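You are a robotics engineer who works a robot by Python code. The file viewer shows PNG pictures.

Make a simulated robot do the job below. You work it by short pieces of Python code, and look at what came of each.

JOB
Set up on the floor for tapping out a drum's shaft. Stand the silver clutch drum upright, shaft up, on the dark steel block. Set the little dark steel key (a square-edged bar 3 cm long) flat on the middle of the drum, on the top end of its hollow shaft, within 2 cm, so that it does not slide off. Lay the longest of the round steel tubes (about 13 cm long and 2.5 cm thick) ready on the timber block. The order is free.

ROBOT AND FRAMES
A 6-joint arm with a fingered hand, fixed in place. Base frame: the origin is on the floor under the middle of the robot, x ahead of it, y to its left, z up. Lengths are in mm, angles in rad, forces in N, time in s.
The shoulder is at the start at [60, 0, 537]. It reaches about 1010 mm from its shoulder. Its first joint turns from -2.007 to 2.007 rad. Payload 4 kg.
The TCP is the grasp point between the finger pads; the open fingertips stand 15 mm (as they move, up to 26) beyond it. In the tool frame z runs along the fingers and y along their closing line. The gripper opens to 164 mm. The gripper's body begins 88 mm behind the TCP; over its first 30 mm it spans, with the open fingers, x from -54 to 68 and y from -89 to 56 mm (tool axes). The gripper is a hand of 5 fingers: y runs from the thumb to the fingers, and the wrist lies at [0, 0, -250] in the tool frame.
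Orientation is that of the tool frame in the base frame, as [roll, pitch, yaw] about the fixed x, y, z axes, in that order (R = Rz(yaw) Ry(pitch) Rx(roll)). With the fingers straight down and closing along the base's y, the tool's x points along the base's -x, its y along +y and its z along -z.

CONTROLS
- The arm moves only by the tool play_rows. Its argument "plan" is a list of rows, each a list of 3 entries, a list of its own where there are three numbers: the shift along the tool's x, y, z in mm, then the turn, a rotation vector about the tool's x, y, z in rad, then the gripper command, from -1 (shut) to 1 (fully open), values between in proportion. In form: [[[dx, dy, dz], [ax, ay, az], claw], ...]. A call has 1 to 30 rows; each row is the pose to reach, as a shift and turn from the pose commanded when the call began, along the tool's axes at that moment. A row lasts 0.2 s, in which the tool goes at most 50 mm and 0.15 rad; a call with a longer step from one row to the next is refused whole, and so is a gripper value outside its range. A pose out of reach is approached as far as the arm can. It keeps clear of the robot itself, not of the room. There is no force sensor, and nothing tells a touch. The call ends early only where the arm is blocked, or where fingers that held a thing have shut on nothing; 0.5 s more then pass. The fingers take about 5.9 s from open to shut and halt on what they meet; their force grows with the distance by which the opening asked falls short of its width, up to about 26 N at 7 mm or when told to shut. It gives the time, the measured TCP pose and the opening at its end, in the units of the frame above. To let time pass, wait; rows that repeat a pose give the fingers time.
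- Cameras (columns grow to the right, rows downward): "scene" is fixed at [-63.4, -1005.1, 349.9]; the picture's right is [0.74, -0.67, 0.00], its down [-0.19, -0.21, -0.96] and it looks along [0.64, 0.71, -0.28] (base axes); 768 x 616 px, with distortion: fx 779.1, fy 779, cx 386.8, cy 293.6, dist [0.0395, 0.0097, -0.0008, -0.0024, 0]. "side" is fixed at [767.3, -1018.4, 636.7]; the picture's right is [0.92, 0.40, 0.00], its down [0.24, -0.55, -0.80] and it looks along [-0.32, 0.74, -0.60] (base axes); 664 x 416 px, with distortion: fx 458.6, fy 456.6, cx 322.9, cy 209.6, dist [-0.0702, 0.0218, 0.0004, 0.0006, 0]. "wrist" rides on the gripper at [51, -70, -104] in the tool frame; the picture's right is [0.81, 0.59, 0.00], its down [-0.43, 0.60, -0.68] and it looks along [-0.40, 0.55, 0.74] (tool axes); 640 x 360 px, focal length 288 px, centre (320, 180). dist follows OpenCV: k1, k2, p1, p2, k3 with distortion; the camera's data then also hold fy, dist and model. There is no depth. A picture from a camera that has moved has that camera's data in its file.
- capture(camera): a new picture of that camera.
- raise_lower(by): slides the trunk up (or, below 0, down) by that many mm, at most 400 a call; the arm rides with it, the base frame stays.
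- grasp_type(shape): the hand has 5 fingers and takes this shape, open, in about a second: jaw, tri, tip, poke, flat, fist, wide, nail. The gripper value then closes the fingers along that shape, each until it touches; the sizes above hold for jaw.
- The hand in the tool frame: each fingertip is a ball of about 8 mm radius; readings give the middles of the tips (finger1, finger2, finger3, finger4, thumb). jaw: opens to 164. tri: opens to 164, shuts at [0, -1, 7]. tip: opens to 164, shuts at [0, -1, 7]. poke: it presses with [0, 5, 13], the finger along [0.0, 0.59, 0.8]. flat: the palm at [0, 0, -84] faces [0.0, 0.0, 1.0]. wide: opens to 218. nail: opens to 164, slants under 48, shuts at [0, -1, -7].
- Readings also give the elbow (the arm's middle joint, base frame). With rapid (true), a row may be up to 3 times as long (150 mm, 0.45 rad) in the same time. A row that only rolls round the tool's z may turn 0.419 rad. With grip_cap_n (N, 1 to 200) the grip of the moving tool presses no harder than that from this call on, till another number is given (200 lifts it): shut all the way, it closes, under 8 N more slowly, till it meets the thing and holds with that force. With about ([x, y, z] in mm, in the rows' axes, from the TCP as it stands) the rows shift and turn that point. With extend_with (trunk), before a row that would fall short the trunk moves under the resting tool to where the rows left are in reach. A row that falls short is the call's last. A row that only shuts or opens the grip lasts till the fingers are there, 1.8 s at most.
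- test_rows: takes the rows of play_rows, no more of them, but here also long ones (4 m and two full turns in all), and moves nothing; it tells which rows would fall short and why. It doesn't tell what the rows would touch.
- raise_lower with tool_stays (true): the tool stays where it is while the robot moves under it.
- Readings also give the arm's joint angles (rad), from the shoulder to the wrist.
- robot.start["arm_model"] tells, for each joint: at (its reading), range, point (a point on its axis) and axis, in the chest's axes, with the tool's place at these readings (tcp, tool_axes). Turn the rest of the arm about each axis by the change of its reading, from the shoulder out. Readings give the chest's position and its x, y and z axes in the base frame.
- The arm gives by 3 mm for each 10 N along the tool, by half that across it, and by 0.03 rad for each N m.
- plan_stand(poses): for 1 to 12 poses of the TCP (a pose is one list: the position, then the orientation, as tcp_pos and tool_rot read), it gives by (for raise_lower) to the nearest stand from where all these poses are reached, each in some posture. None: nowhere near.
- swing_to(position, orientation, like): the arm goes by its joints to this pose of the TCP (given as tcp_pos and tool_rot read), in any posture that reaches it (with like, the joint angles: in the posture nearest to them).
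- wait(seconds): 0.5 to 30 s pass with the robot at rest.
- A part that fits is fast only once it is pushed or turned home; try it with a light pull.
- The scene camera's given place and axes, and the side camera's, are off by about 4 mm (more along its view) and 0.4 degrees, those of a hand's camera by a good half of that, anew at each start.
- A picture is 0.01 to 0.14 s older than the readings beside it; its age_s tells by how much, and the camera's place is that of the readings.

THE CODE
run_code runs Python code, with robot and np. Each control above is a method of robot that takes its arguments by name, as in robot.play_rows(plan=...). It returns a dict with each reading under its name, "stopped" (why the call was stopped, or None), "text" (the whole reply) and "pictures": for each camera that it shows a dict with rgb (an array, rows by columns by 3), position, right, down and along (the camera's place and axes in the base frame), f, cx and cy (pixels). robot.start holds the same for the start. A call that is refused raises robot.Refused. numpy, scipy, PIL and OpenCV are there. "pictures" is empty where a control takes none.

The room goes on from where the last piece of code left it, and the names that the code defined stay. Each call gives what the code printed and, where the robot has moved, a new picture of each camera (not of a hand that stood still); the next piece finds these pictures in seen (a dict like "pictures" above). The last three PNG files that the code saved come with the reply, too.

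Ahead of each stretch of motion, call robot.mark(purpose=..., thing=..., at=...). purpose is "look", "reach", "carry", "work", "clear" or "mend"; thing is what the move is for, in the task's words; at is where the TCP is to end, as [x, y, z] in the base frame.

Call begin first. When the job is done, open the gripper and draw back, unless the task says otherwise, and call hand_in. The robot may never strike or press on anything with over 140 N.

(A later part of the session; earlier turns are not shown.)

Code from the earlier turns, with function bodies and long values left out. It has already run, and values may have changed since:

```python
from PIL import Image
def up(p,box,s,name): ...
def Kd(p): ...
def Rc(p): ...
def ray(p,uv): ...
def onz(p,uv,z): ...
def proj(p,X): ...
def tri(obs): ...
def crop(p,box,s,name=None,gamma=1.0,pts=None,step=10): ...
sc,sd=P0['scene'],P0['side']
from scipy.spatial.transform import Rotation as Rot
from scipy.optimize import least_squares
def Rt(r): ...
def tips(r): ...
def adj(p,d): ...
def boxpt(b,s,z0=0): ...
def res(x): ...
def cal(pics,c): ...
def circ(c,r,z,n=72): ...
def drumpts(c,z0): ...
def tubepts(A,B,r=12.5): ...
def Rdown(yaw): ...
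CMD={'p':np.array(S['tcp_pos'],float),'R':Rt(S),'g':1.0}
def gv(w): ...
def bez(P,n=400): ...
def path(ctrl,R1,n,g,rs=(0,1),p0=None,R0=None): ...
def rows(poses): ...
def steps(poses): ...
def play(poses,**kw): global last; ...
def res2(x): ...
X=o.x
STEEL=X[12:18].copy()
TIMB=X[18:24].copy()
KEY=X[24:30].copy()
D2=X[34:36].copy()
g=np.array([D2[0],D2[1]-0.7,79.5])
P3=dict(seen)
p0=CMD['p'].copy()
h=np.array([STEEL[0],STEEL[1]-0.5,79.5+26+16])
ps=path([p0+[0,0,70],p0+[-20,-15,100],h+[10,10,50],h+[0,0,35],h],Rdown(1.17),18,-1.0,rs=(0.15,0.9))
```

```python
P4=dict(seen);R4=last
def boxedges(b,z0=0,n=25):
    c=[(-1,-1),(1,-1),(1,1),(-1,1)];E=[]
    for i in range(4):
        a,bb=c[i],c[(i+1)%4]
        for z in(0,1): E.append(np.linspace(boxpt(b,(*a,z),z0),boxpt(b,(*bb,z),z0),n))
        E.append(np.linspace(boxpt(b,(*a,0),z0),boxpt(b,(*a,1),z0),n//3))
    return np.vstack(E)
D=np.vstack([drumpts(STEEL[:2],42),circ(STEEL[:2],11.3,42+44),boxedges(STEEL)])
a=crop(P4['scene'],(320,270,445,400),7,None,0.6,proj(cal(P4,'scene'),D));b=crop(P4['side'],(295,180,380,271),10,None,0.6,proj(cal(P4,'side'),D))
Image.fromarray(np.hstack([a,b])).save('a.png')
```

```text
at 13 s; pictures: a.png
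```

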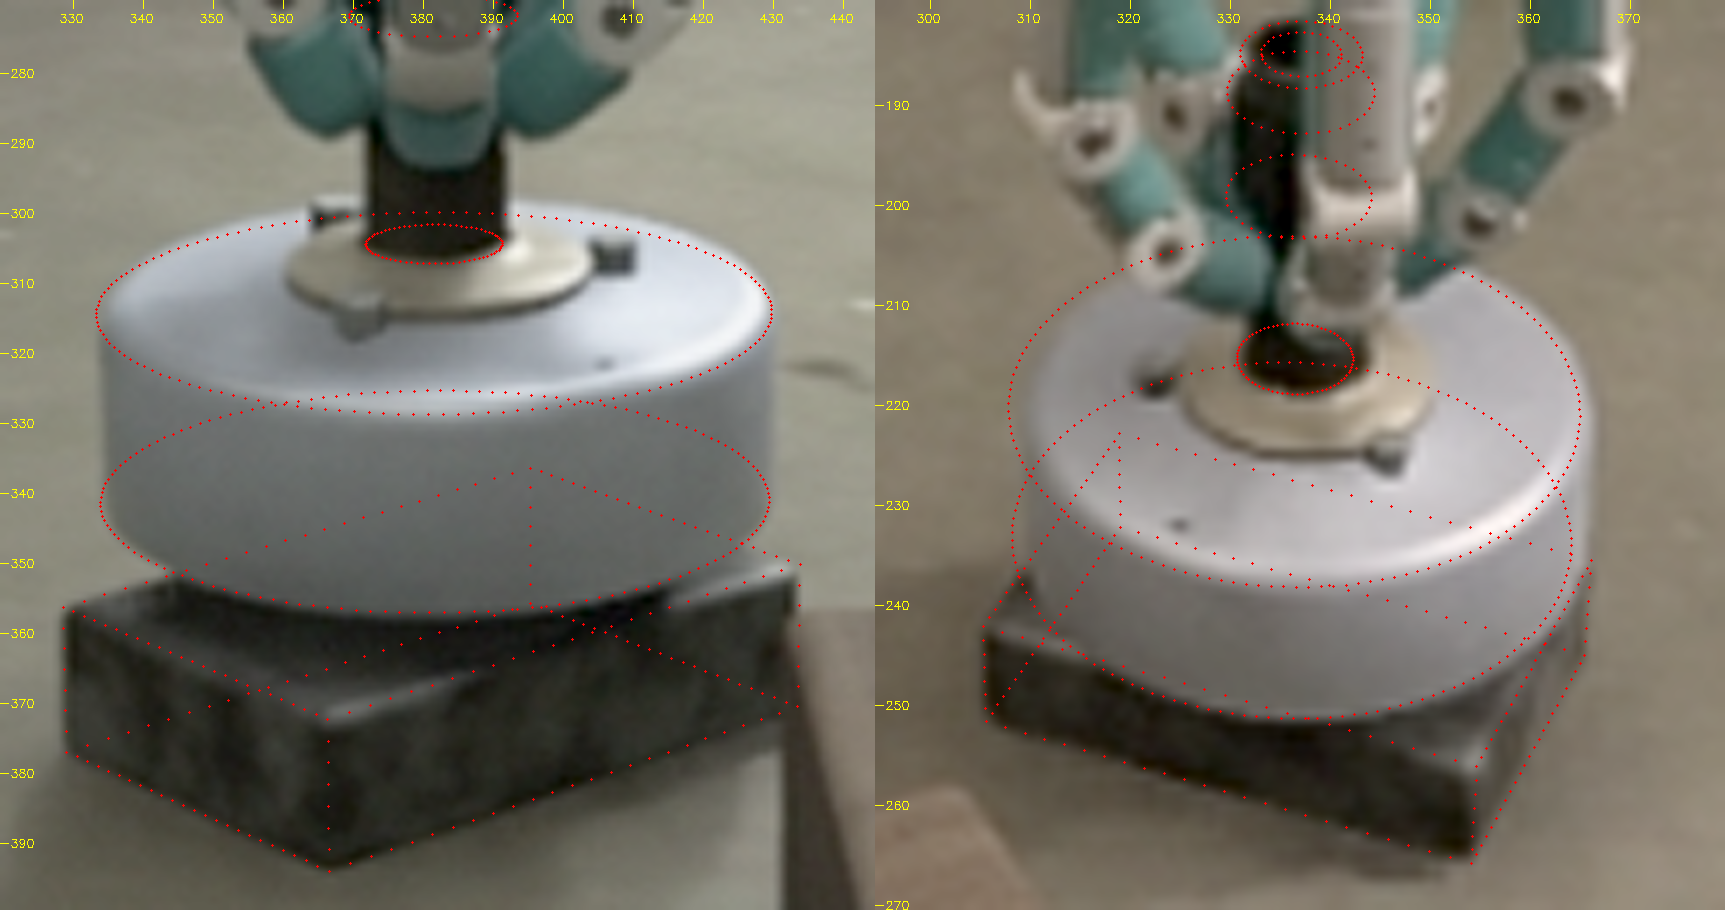

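```python
g=CMD['p']+[-1.8,-1.1,-17.3]
robot.mark(purpose='carry',thing='silver clutch drum',at=g.tolist())
r=play(path([g+[0,0,8],g],CMD['R'],6,-1.0))
```

```text
t: 14.6
tcp_pos: [500.5, -349.9, 107.0]
tool_rot: [-3.139, -0.004, 1.174]
grip_width: 19.5
shape: jaw
fingertips: [[15.6, -5.3, 5.5], [8.2, 12.2, 6.3], [-10.7, 13.4, 5.8], [-17.0, -5.5, 6.8], [-0.4, -17.9, 4.9]]
joint angles: [0.674, 1.03, 0.0, 1.573, 0.005, 0.541, -0.279]
elbow: [309.4, -197.8, 687.5]
joints allow a turn about the tool's z of: [3.142, -2.618]
trunk travel left (down, up): [-65.0, 925.0]
chest position: [1.8, 0.4, 536.8]
chest axes: [[1.0, 0.0, -0.0019], [0.0, 1.0, 0.0009], [0.0019, -0.0009, 1.0]]
cmd [ 500.555 -350.774  104.2  ]
at 15 s; pictures: scene, wrist, side
```

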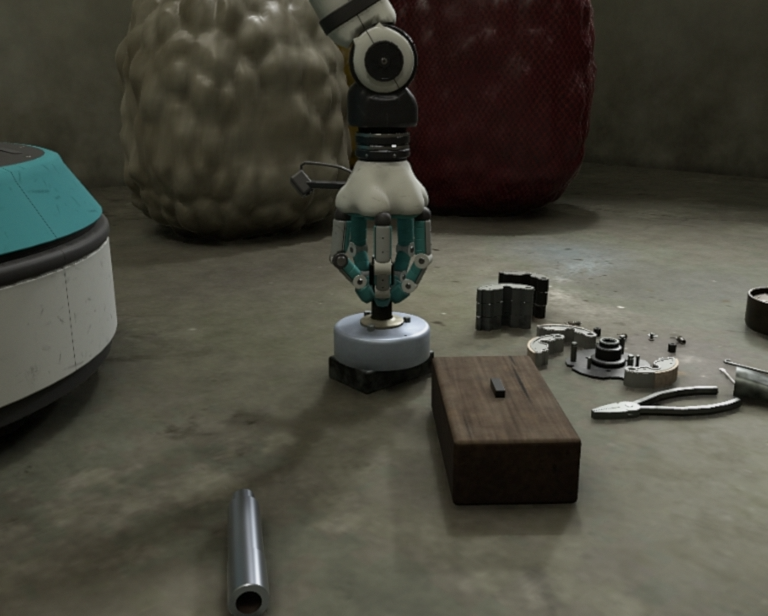

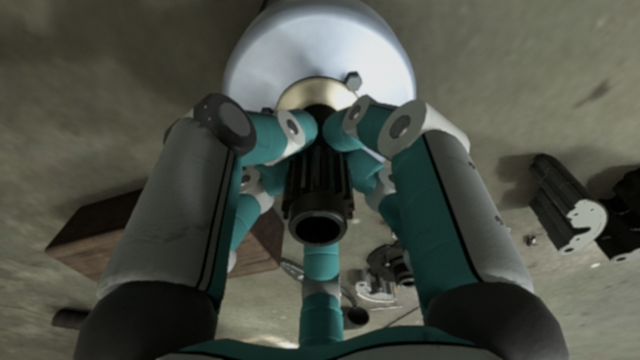

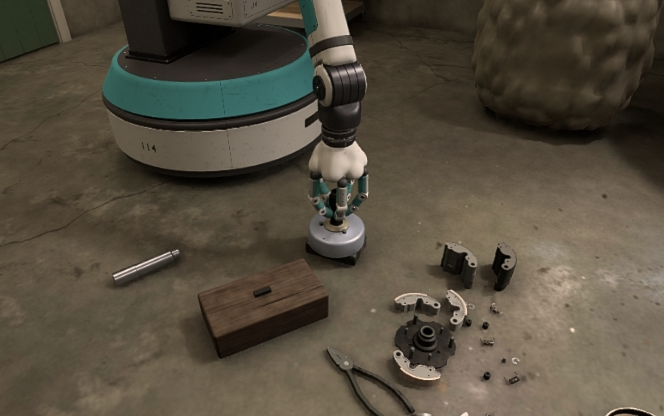

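```python
P5=dict(seen);R5=last
D=np.vstack([drumpts(STEEL[:2],26),circ(STEEL[:2],11.3,26+44),boxedges(STEEL)])
a=crop(P5['scene'],(320,270,445,400),7,None,0.6,proj(cal(P5,'scene'),D));b=crop(P5['side'],(295,180,380,271),10,None,0.6,proj(cal(P5,'side'),D))
Image.fromarray(np.hstack([a,b])).save('a.png')
```

```text
at 15 s; pictures: a.png
```

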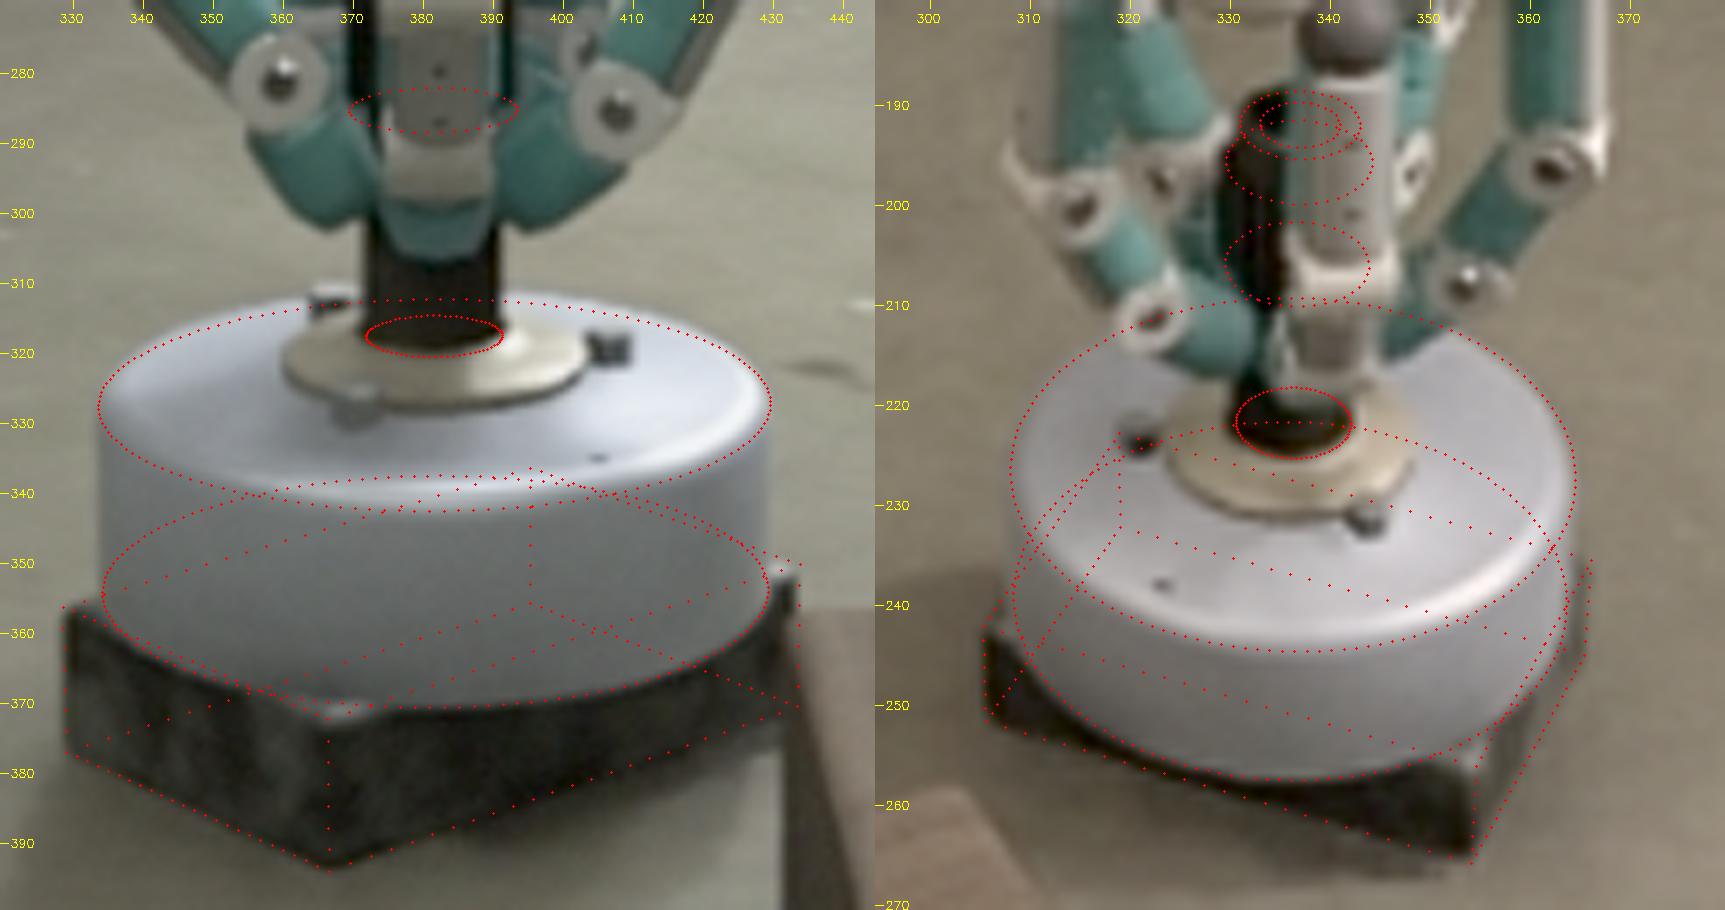

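```python
p0=CMD['p'].copy(); e=np.array([491,-395,188.])
robot.mark(purpose='clear',thing='silver clutch drum',at=e.tolist())
ps=[(p0,CMD['R'],gv(52))]+path([p0+[0,0,70],p0+[0,0,85],p0+[0,0,90],e],Rdown(1.1),9,lambda t:gv(52+40*t),rs=(0.5,1))
print(steps(ps))
r=play(ps)
robot.mark(purpose='reach',thing='little dark steel key',at=[float(KEY[0]),float(KEY[1]),60.])
r=robot.grasp_type(shape='nail');last=r;print(r['text'])
```

```text
(np.float64(20.50460230779695), 0.022661179698216696)
t: 18.8
tcp_pos: [491.2, -395.2, 189.7]
tool_rot: [-3.139, -0.005, 1.096]
grip_width: 91.7
shape: jaw
fingertips: [[51.7, -15.8, 5.5], [32.0, 44.6, 5.6], [-32.3, 44.4, 6.0], [-51.0, -15.5, 5.7], [0.0, -53.6, 5.1]]
joint angles: [0.745, 0.89, 0.0, 1.566, 0.007, 0.688, -0.276]
elbow: [280.4, -203.5, 728.1]
joints allow a turn about the tool's z of: [3.142, -2.618]
trunk travel left (down, up): [-65.0, 925.0]
chest position: [0.8, -1.4, 537.2]
chest axes: [[1.0, 0.0, -0.0014], [0.0, 1.0, 0.0008], [0.0014, -0.0008, 1.0]]
cmd [ 491. -395.  188.]
t: 19.7
tcp_pos: [491.4, -395.3, 189.5]
tool_rot: [-3.139, -0.005, 1.096]
grip_width: 156.1
shape: nail
fingertips: [[106.8, -33.2, -7.1], [52.1, 72.2, 7.1], [-52.1, 72.4, 7.0], [-107.4, -35.2, -5.6], [0.1, -89.0, 7.1]]
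joint angles: [0.745, 0.892, 0.0, 1.564, 0.007, 0.689, -0.278]
elbow: [278.1, -201.7, 728.8]
trunk travel left (down, up): [-65.0, 925.0]
chest position: [0.9, -1.4, 537.2]
chest axes: [[1.0, 0.0, -0.0014], [0.0, 1.0, 0.0008], [0.0014, -0.0008, 1.0]]
at 20 s; pictures: scene, wrist, side
```

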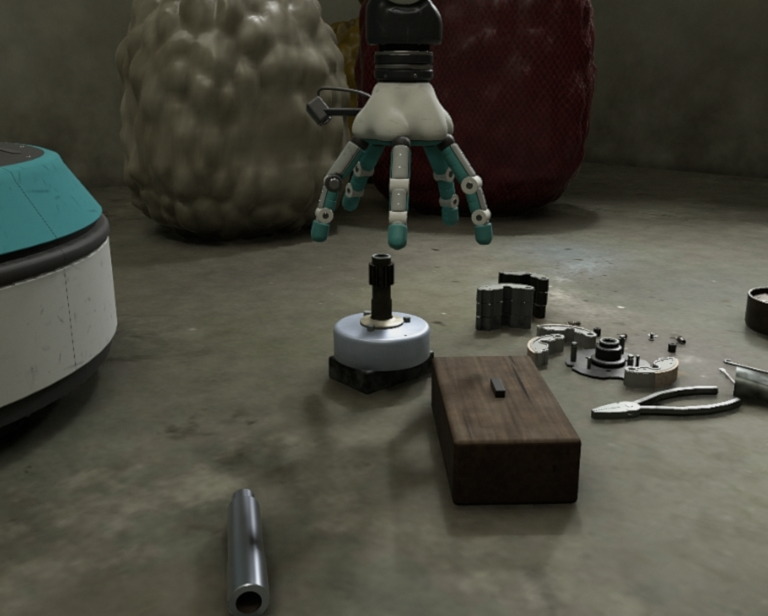

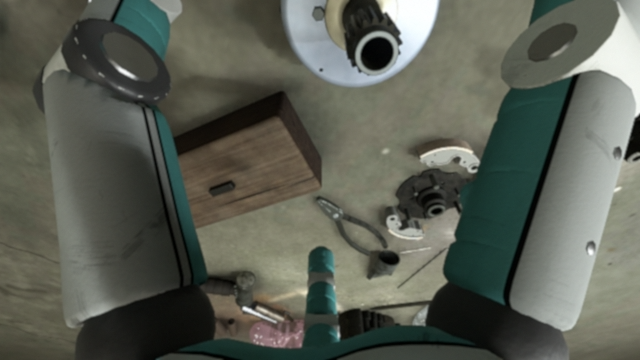

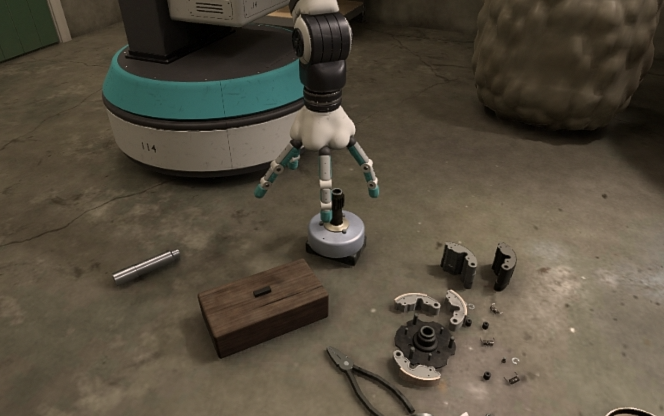

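```python
P6=dict(seen);R6=last
D=np.vstack([drumpts(STEEL[:2],26.5),boxedges(TIMB),boxedges(KEY,TIMB[5],9)])
crop(P6['wrist'],(170,0,450,230),5,'a.png',0.7,proj(P6['wrist'],D),step=20)
a=crop(P6['scene'],(360,240,405,285),14,None,0.6,proj(cal(P6,'scene'),D),step=5);b=crop(P6['side'],(320,178,355,213),18,None,0.6,proj(cal(P6,'side'),D),step=5);c=crop(P6['wrist'],(342,18,412,88),9,None,0.6,proj(P6['wrist'],D))
Image.fromarray(np.hstack([a,b,c])).save('b.png')
crop(P6['wrist'],(190,240,450,360),5,'c.png',0.7,step=20)
print(onz(P6['wrist'],(243,307),12),onz(P6['wrist'],(291,320),12))
```

```text
[ 587.998 -963.701   12.   ] [ 709.724 -979.437   12.   ]
at 20 s; pictures: a.png, b.png, c.png
```

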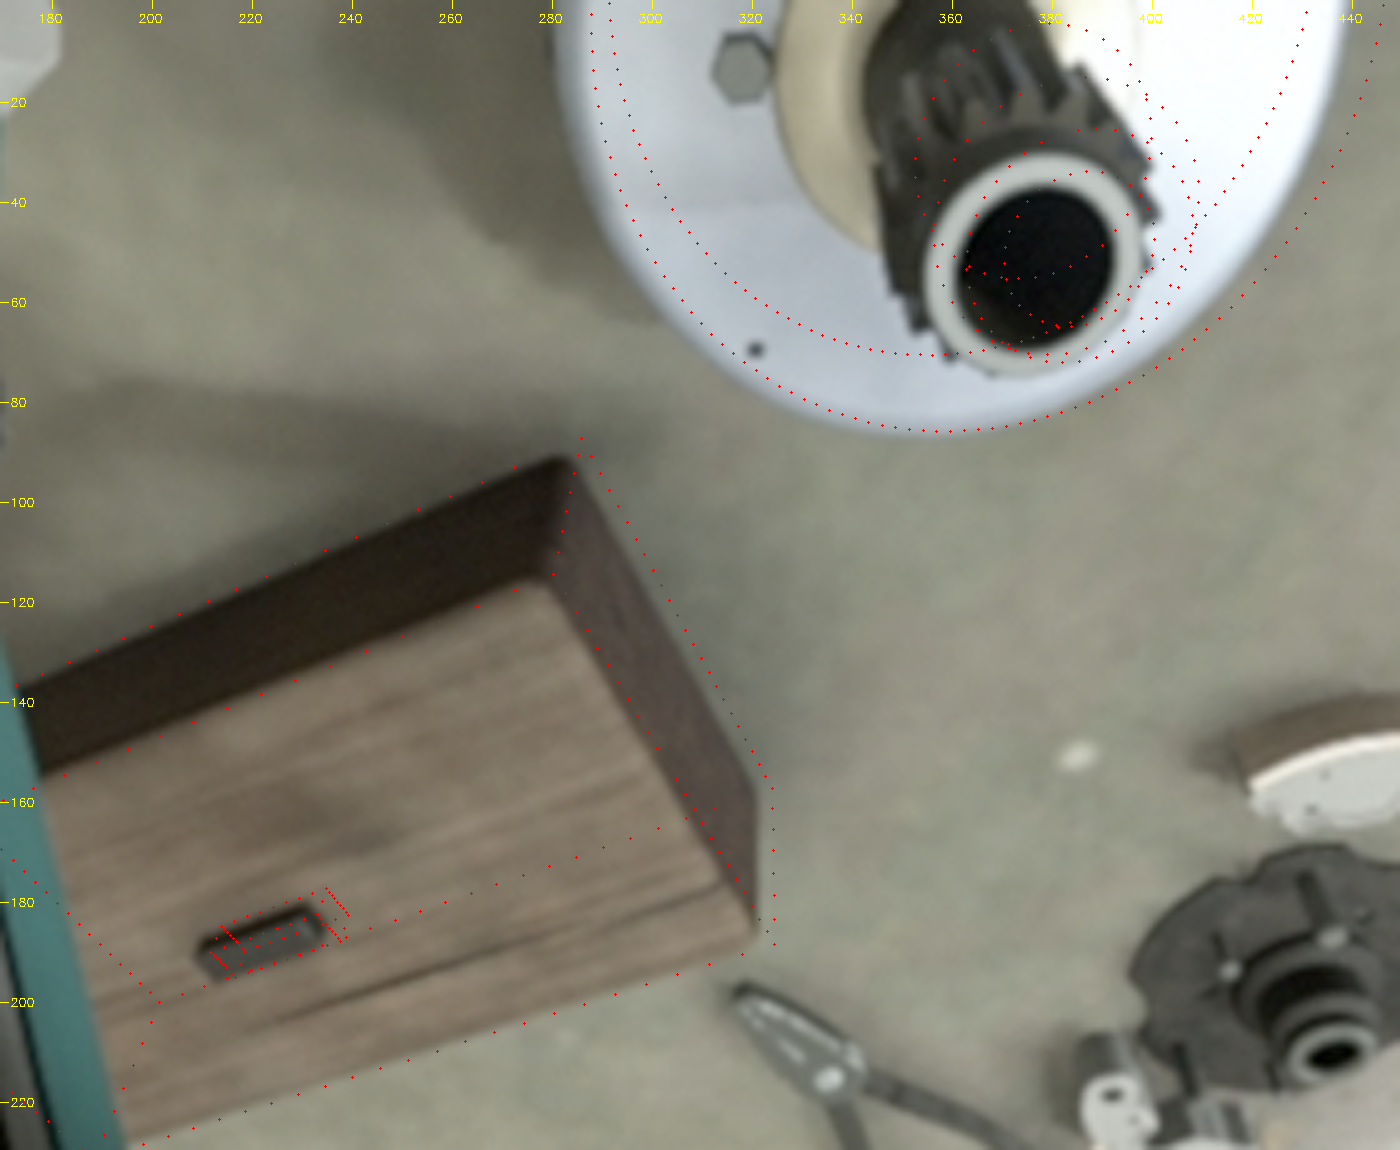

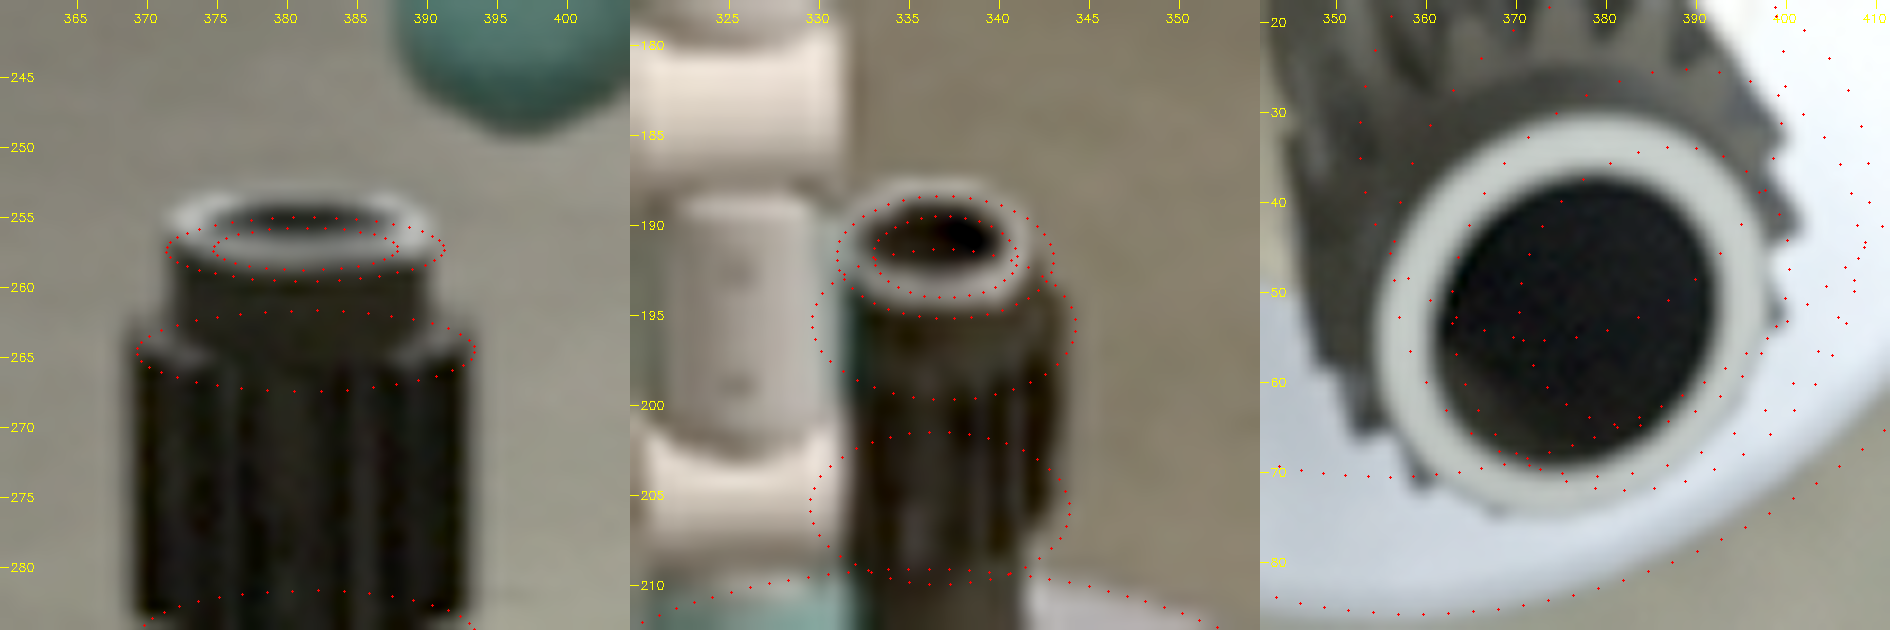

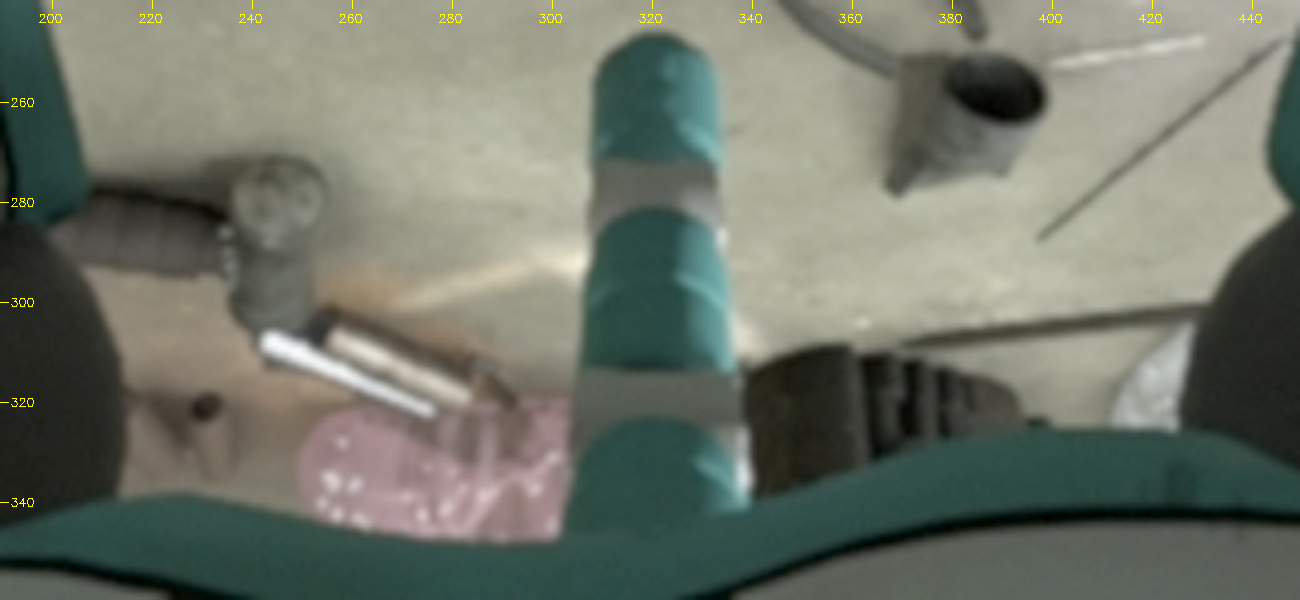

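```python
SH,e=tri([(cal(P6,'scene'),(380.8,255.5)),(cal(P6,'side'),(336.3,190.8))]);print('shaft top',SH,e,'wrist',onz(P6['wrist'],(376.6,52.7),SH[2]))
print('key by wrist',onz(P6['wrist'],(222,188),TIMB[5]+4))
h=np.array([KEY[0]-0.8,KEY[1]-0.8,TIMB[5]+28])
ps=path([[470,-500,195],[h[0],h[1],190],[h[0],h[1],150],h],Rdown(0.885),24,gv(21))
cl=[]
for p,R,_ in ps:
    for t in([113,-37,-7],[0,-89,7]):
        q=p+R@t; cl.append(np.linalg.norm(q-[SH[0],SH[1],min(q[2],SH[2])]))
print(steps(ps),min(cl))
assert min(cl)>40
robot.mark(purpose='reach',thing='little dark steel key',at=[float(h[0]),float(h[1]),60.])
r=play(ps)
```

```text
shaft top [ 501.085 -349.794  144.349] [0.10774832406650132, 0.10774832406641613] wrist [ 498.496 -351.822  144.349]
key by wrist [ 454.46  -569.305   61.604]
(np.float64(15.36790790081215), 0.013406394675925958) 52.89892999088626
t: 24.9
tcp_pos: [456.1, -564.6, 86.6]
tool_rot: [-3.141, -0.003, 0.888]
grip_width: 21.1
shape: nail
fingertips: [[112.3, -36.7, -10.4], [10.8, 15.4, -7.2], [-11.4, 15.4, -8.0], [-112.3, -35.7, -10.7], [-0.2, -19.1, -8.6]]
joint angles: [0.96, 1.381, 0.0, 0.883, 0.002, 0.88, -0.279]
elbow: [263.5, -288.9, 565.7]
joints allow a turn about the tool's z of: [3.142, -2.618]
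trunk travel left (down, up): [-65.0, 925.0]
chest position: [0.8, -1.8, 537.2]
chest axes: [[1.0, 0.0, -0.0013], [0.0, 1.0, 0.0015], [0.0013, -0.0015, 1.0]]
cmd [ 456.487 -565.323   85.604]
at 25 s; pictures: scene, wrist, side
```

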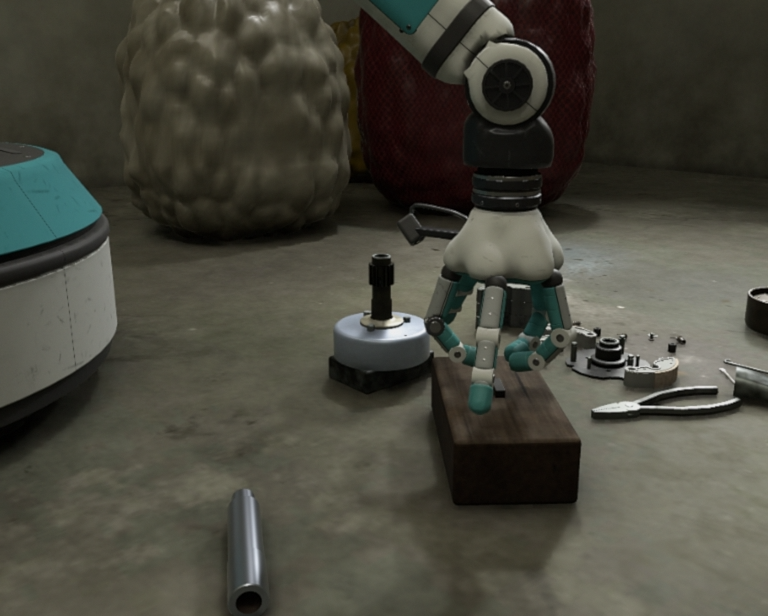

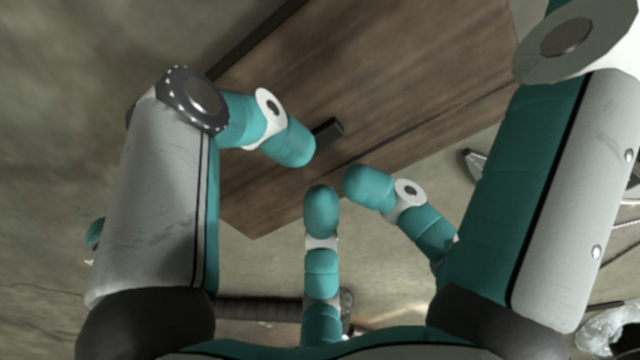

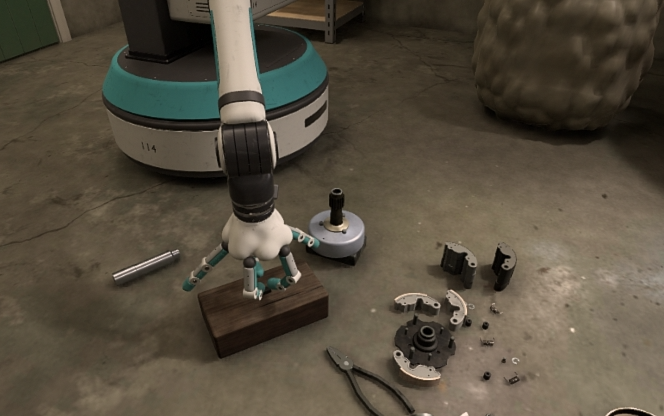

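```python
P7=dict(seen);R7=last;T7=tips(R7)
def ball(p,c,r=8,n=30):
    v=c-p['position'];v/=np.linalg.norm(v);a=np.cross(v,[0,0,1]);a/=np.linalg.norm(a);b=np.cross(v,a)
    t=np.linspace(0,2*np.pi,n)[:,None];return np.vstack([c,c+r*(np.cos(t)*a+np.sin(t)*b)])
def ov(P,c,D,T): 
    p=cal(P,c);return proj(p,np.vstack([D]+[ball(p,t) for t in T]))
D=np.vstack([boxedges(TIMB),boxedges(KEY,TIMB[5],12)])
crop(P7['wrist'],(240,80,420,230),7,'a.png',0.7,ov(P7,'wrist',D,T7[[1,2,4]]))
a=crop(P7['scene'],(440,320,550,420),8,None,0.6,ov(P7,'scene',D,T7));b=crop(P7['side'],(225,245,305,325),10,None,0.6,ov(P7,'side',D,T7))
Image.fromarray(np.hstack([a,b])).save('b.png')
crop(P7['wrist'],(0,0,640,360),2.5,'c.png',0.7,ov(P7,'wrist',boxedges(TIMB,0,60),T7[[1,2,4]]),step=40)
```

```text
at 25 s; pictures: a.png, b.png, c.png
```

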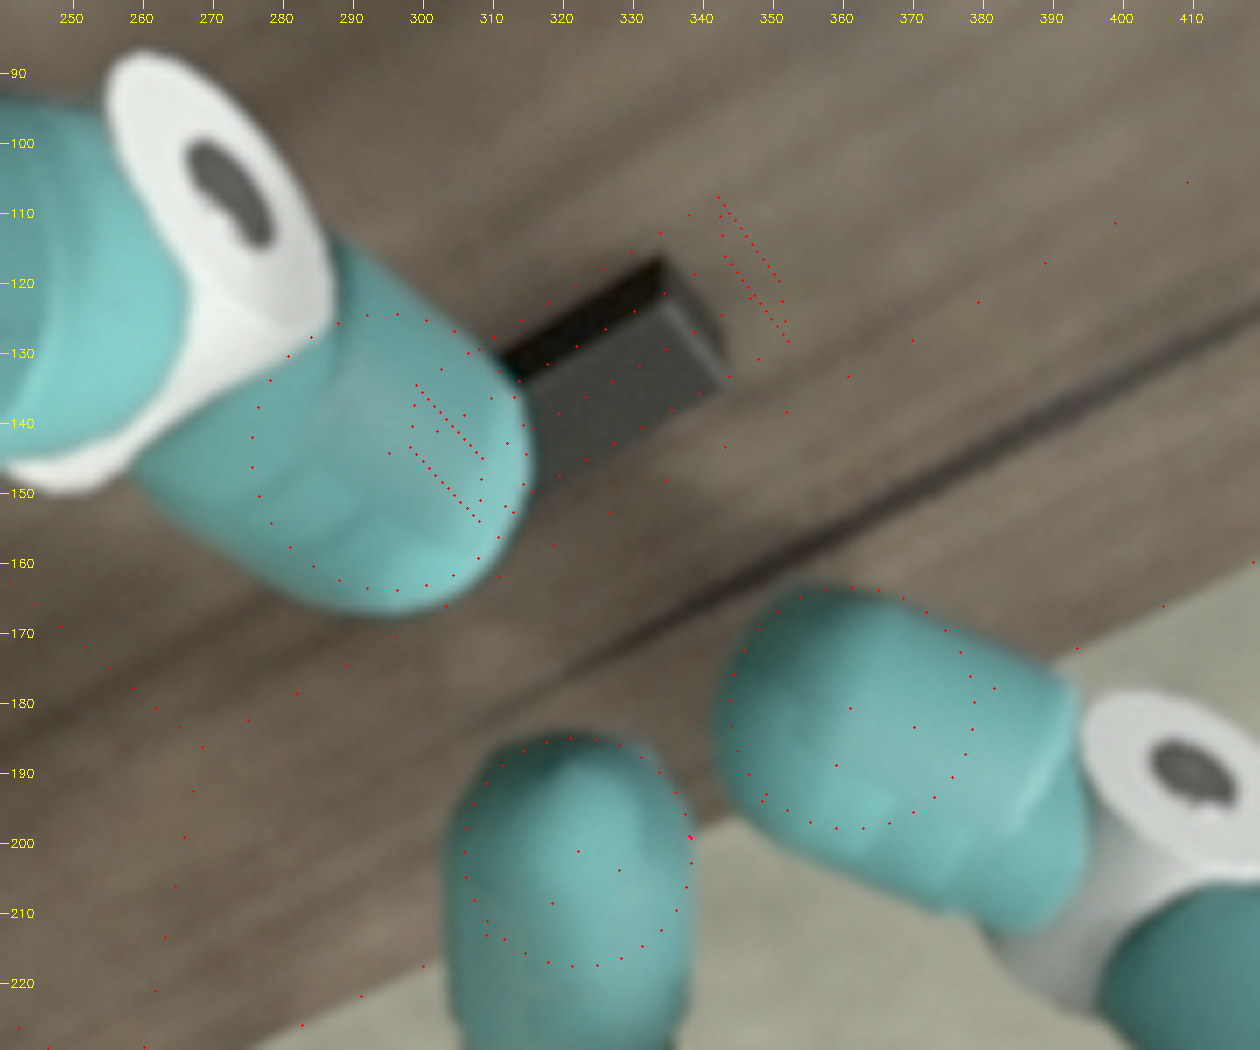

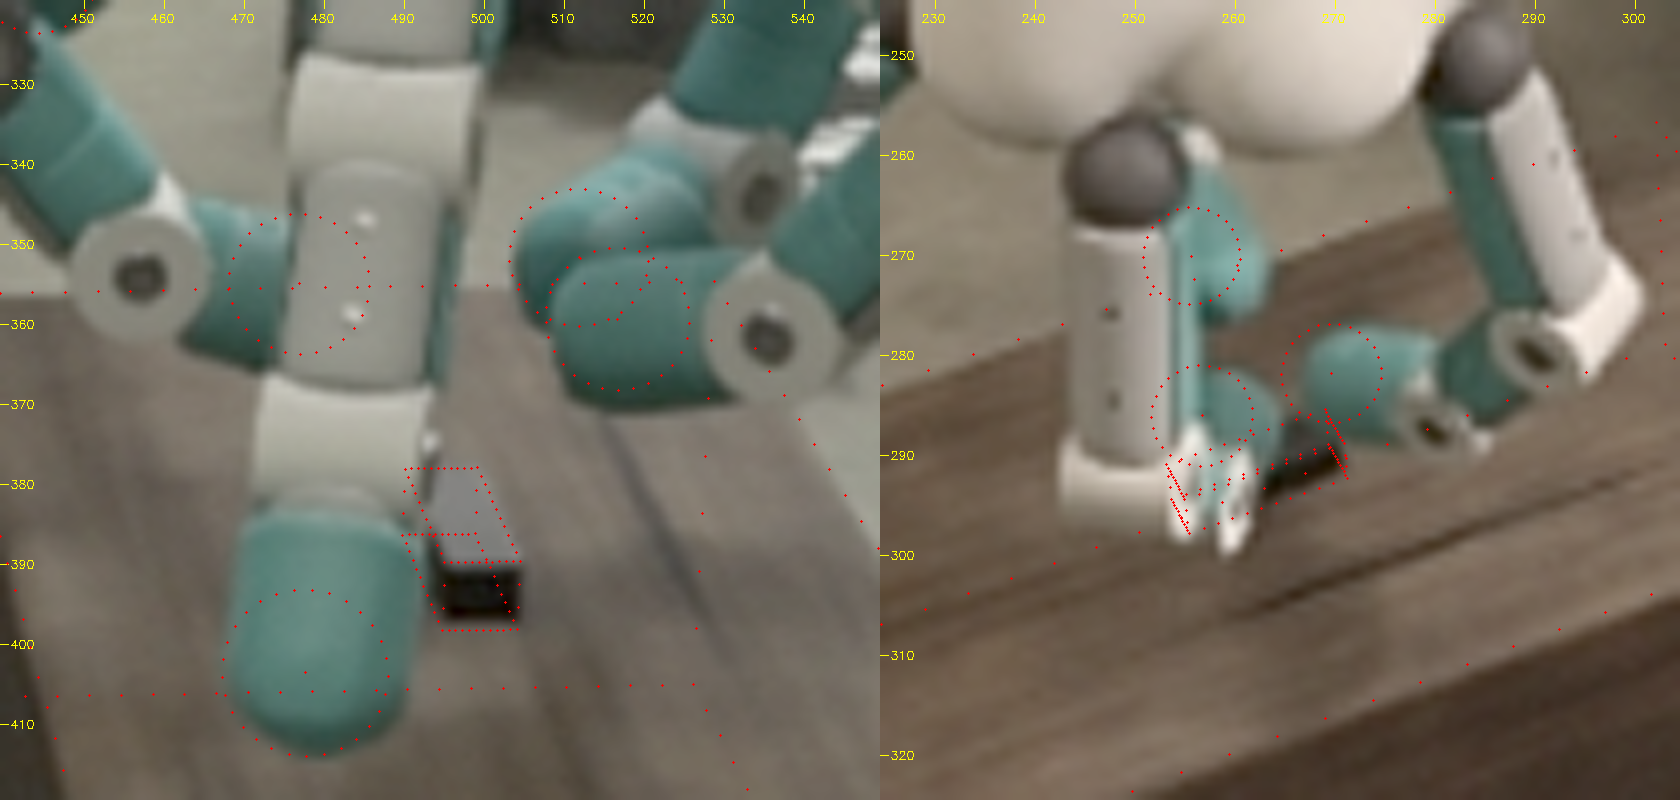

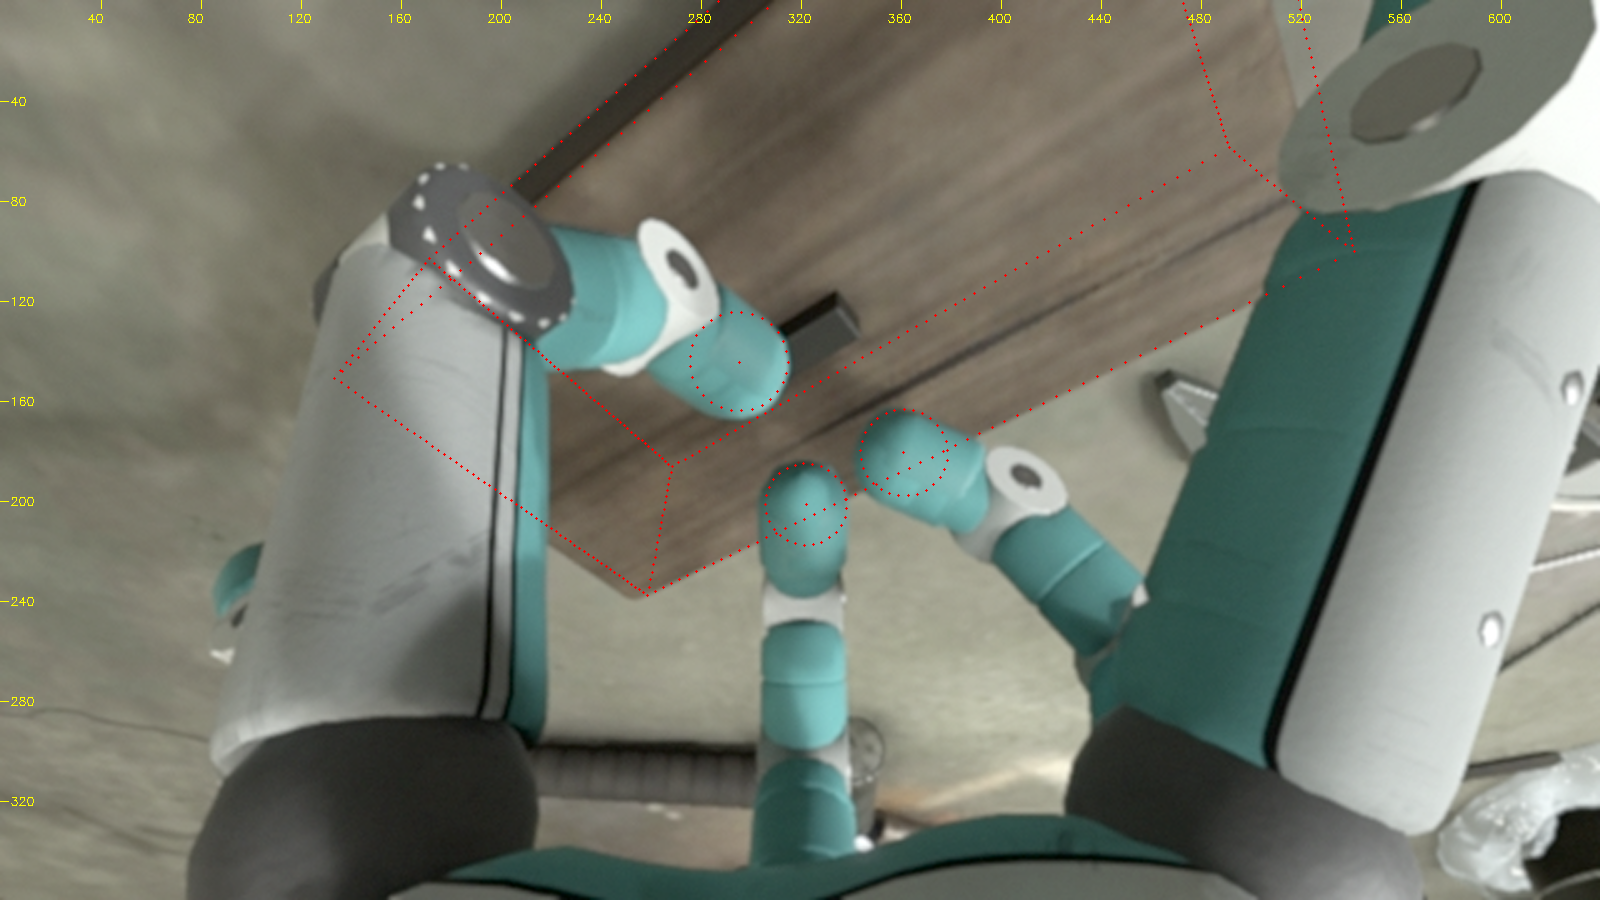

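```python
def handadj(r,d):
    p=np.array(r['tcp_pos']);Q=Rot.from_rotvec(d[3:]).as_matrix()
    return lambda x:(np.array(x)-p)@Q.T+p+d[:3],Q
def wcam(p,r,m,d=np.zeros(6)):
    R=Rt(r);q=adj(p,np.r_[R@m[:3],R@m[3:]]);f,Q=handadj(r,d)
    q['position']=f(q['position'])
    for k in('right','down','along'): q[k]=Q@q[k]
    return q
def res3(x):
    C={'scene':adj(sc,x[0:6]),'side':adj(sd,x[6:12])}
    r=list(res2(x[:36])); m=x[36:42];d6=x[42:48];d7=x[48:54];sh=x[54:57]
    r+=list(m[:3]/1.8)+list(m[3:]/0.003)
    for d in(d6,d7): r+=list(d[:3]/0.8)+list(d[3:]/0.003)
    W6=wcam(P6['wrist'],R6,m,d6);W7=wcam(P7['wrist'],R7,m,d7);t7=handadj(R7,d7)[0](T7)
    tb=lambda s:boxpt(x[18:24],s);kb=lambda s:boxpt(x[24:30],s,x[23])
    O=[(W6,tb((1,1,1)),(278,114.5),1),(W6,tb((1,-1,1)),(321.5,187),1),(W6,tb((1,1,0)),(282.5,89),1),(W6,tb((1,-1,0)),(321,157.5),1.3),(W6,kb((1,1,0)),(231.3,179.7),.7),(W6,kb((-1,1,1)),(208.3,191),.7),(W6,sh,(376.6,52.7),.6),
    (C['scene'],sh,(380.8,255.5),.5),(C['side'],sh,(336.3,190.8),.5),
    (W7,tb((-1,-1,1)),(253.5,239.5),1),(W7,kb((1,1,0)),(334,116),.6),(W7,kb((1,1,1)),(334.5,122.5),.6),(W7,kb((1,-1,1)),(343.5,134.3),.6),
    (W7,t7[4],(295,146),2),(W7,t7[1],(360,181.5),2),(W7,t7[2],(321,201.5),2),
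    (C['side'],t7[4],(258.3,271),.8),(C['side'],t7[1],(272,282.5),.8),(C['side'],t7[2],(259.3,286.5),.8),(C['scene'],t7[3],(478.8,403),1.2),(C['scene'],t7[2],(518,360.5),1.2),(C['scene'],t7[1],(513,352.5),1.2)]
    for p,Xp,uv,s in O: r+=list((proj(p,Xp)[0]-uv)/s)
    r+=[(sh[2]-x[32]-x[17])/0.5,(x[27]-30)/0.7]
    return np.array(r)
o=least_squares(res3,np.r_[X[:36],np.zeros(18),SH],x_scale='jac');X=o.x
print(X[:6],X[6:12],'\nsteel',X[12:18],'\ntimber',X[18:24],'\nkey',X[24:30],'\ndrum',X[30:36],'\nmount',X[36:42],'\n',X[42:48],X[48:54],'\nshaft',X[54:]);print(np.round(o.fun[-46:],1),np.abs(o.fun).max())
print(np.sqrt(np.diag(np.linalg.inv(o.jac.T@o.jac)))[18:30])
kc=np.r_[X[24:26],X[23]]
print('key base centre in tool frame',Rt(R7).T@(kc-X[48:51]-R7['tcp_pos']))
```

```text
[-4.859  2.427 -5.681  0.01  -0.006  0.008] [-4.166  6.641 -4.448 -0.004  0.001  0.   ] 
steel [ 500.621 -350.806    0.006  105.641   67.976   26.406] 
timber [ 454.458 -565.995    0.886  197.133  102.915   57.949] 
key [ 454.653 -566.656    0.867   28.742    8.293    8.28 ] 
drum [ 731.028 -133.356  116.993   44.355  681.015 -181.318] 
mount [ 1.625 -1.473 -1.404 -0.001  0.001  0.   ] 
 [ 0.554 -0.331  0.164  0.001 -0.002 -0.001] [ 0.716  0.426 -1.277 -0.     0.001  0.   ] 
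shaft [ 499.539 -350.409  143.847]
[-1.   1.2 -0.1  1.8  0.3 -0.6  0.1  0.1  0.7 -1.7  0.  -0.   0.2  0.2
 -0.7  0.9  0.3  0.6 -0.1  1.   0.1 -2.3  0.3  0.9 -0.2  0.3 -0.3  0.3
 -0.4  0.2 -0.   0.3 -0.4 -0.5 -0.  -0.2 -0.2  0.  -0.2  0.1 -0.8 -0.9
 -0.7 -0.6  0.9 -1.8] 2.270072512011036
[0.695 0.769 0.002 0.709 0.458 0.377 0.684 0.761 0.013 0.457 0.308 0.323]
key base centre in tool frame [-3.373 -0.097 27.364]
at 25 s; pictures: none, as the robot has not moved
```

```python
DC={'scene':X[0:6].copy(),'side':X[6:12].copy()};MOUNT=X[36:42].copy()
STEEL=X[12:18].copy();TIMB=X[18:24].copy();KEY=X[24:30].copy();SH=X[54:57].copy()
g=CMD['p']+CMD['R']@[-3.5,1.0,27.6]
robot.mark(purpose='reach',thing='little dark steel key',at=g.tolist())
r=play(path([g+[0,0,16],g+[0,0,10],g],Rdown(0.878),7,CMD['g']))
```

```text
t: 26.5
tcp_pos: [455.1, -568.4, 59.9]
tool_rot: [-3.141, -0.001, 0.88]
grip_width: 21.6
shape: nail
fingertips: [[112.3, -36.7, -10.4], [10.2, 15.2, -8.2], [-11.4, 15.4, -8.0], [-112.3, -35.7, -10.7], [-0.2, -19.1, -8.6]]
joint angles: [0.963, 1.457, 0.0, 0.801, 0.002, 0.883, -0.274]
elbow: [264.4, -290.5, 537.1]
joints allow a turn about the tool's z of: [3.142, -2.618]
trunk travel left (down, up): [-65.0, 925.0]
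chest position: [0.7, -1.7, 537.3]
chest axes: [[1.0, -0.0001, -0.0011], [0.0001, 1.0, 0.0013], [0.0011, -0.0013, 1.0]]
cmd [ 455.044 -568.665   58.004]
at 27 s; pictures: scene, wrist, side
```

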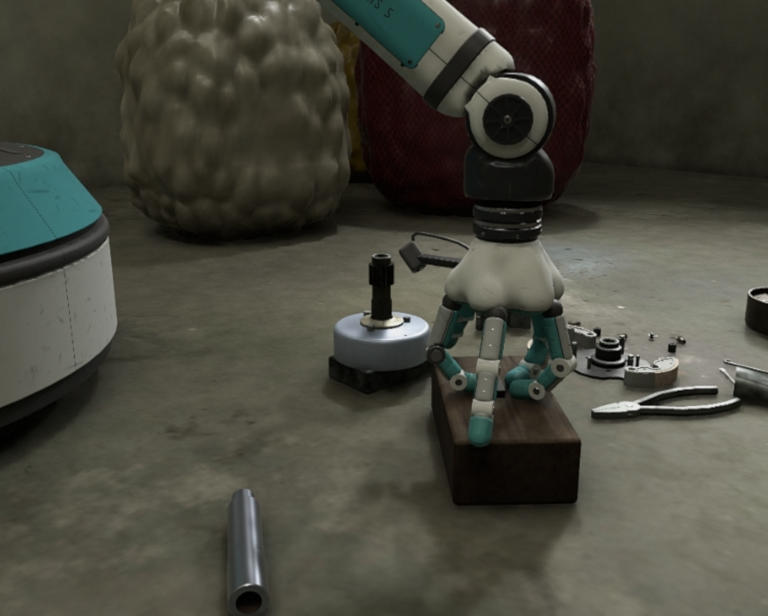

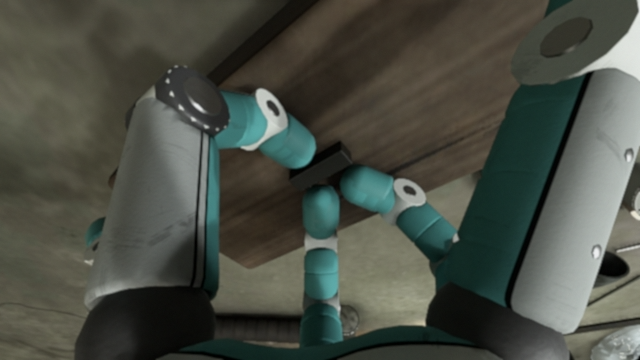

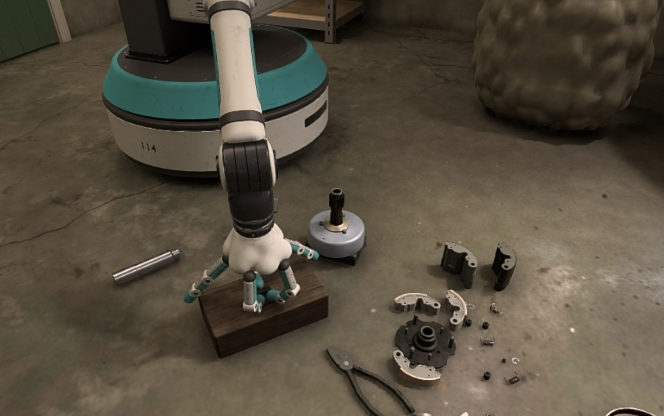

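```python
P8=dict(seen);R8=last;T8=tips(R8)
D=np.vstack([boxedges(KEY,TIMB[5],12)])
W=wcam(P8['wrist'],R8,MOUNT)
crop(P8['wrist'],(250,100,400,230),8,'a.png',0.6,proj(W,np.vstack([D]+[ball(W,t) for t in T8[[1,2,4]]])))
F=T8[[1,2,4]].copy();F[:,2]=TIMB[5]
crop(P8['scene'],(440,355,555,420),13,'b.png',0.5,proj(cal(P8,'scene'),F))
```

```text
at 27 s; pictures: a.png, b.png
```

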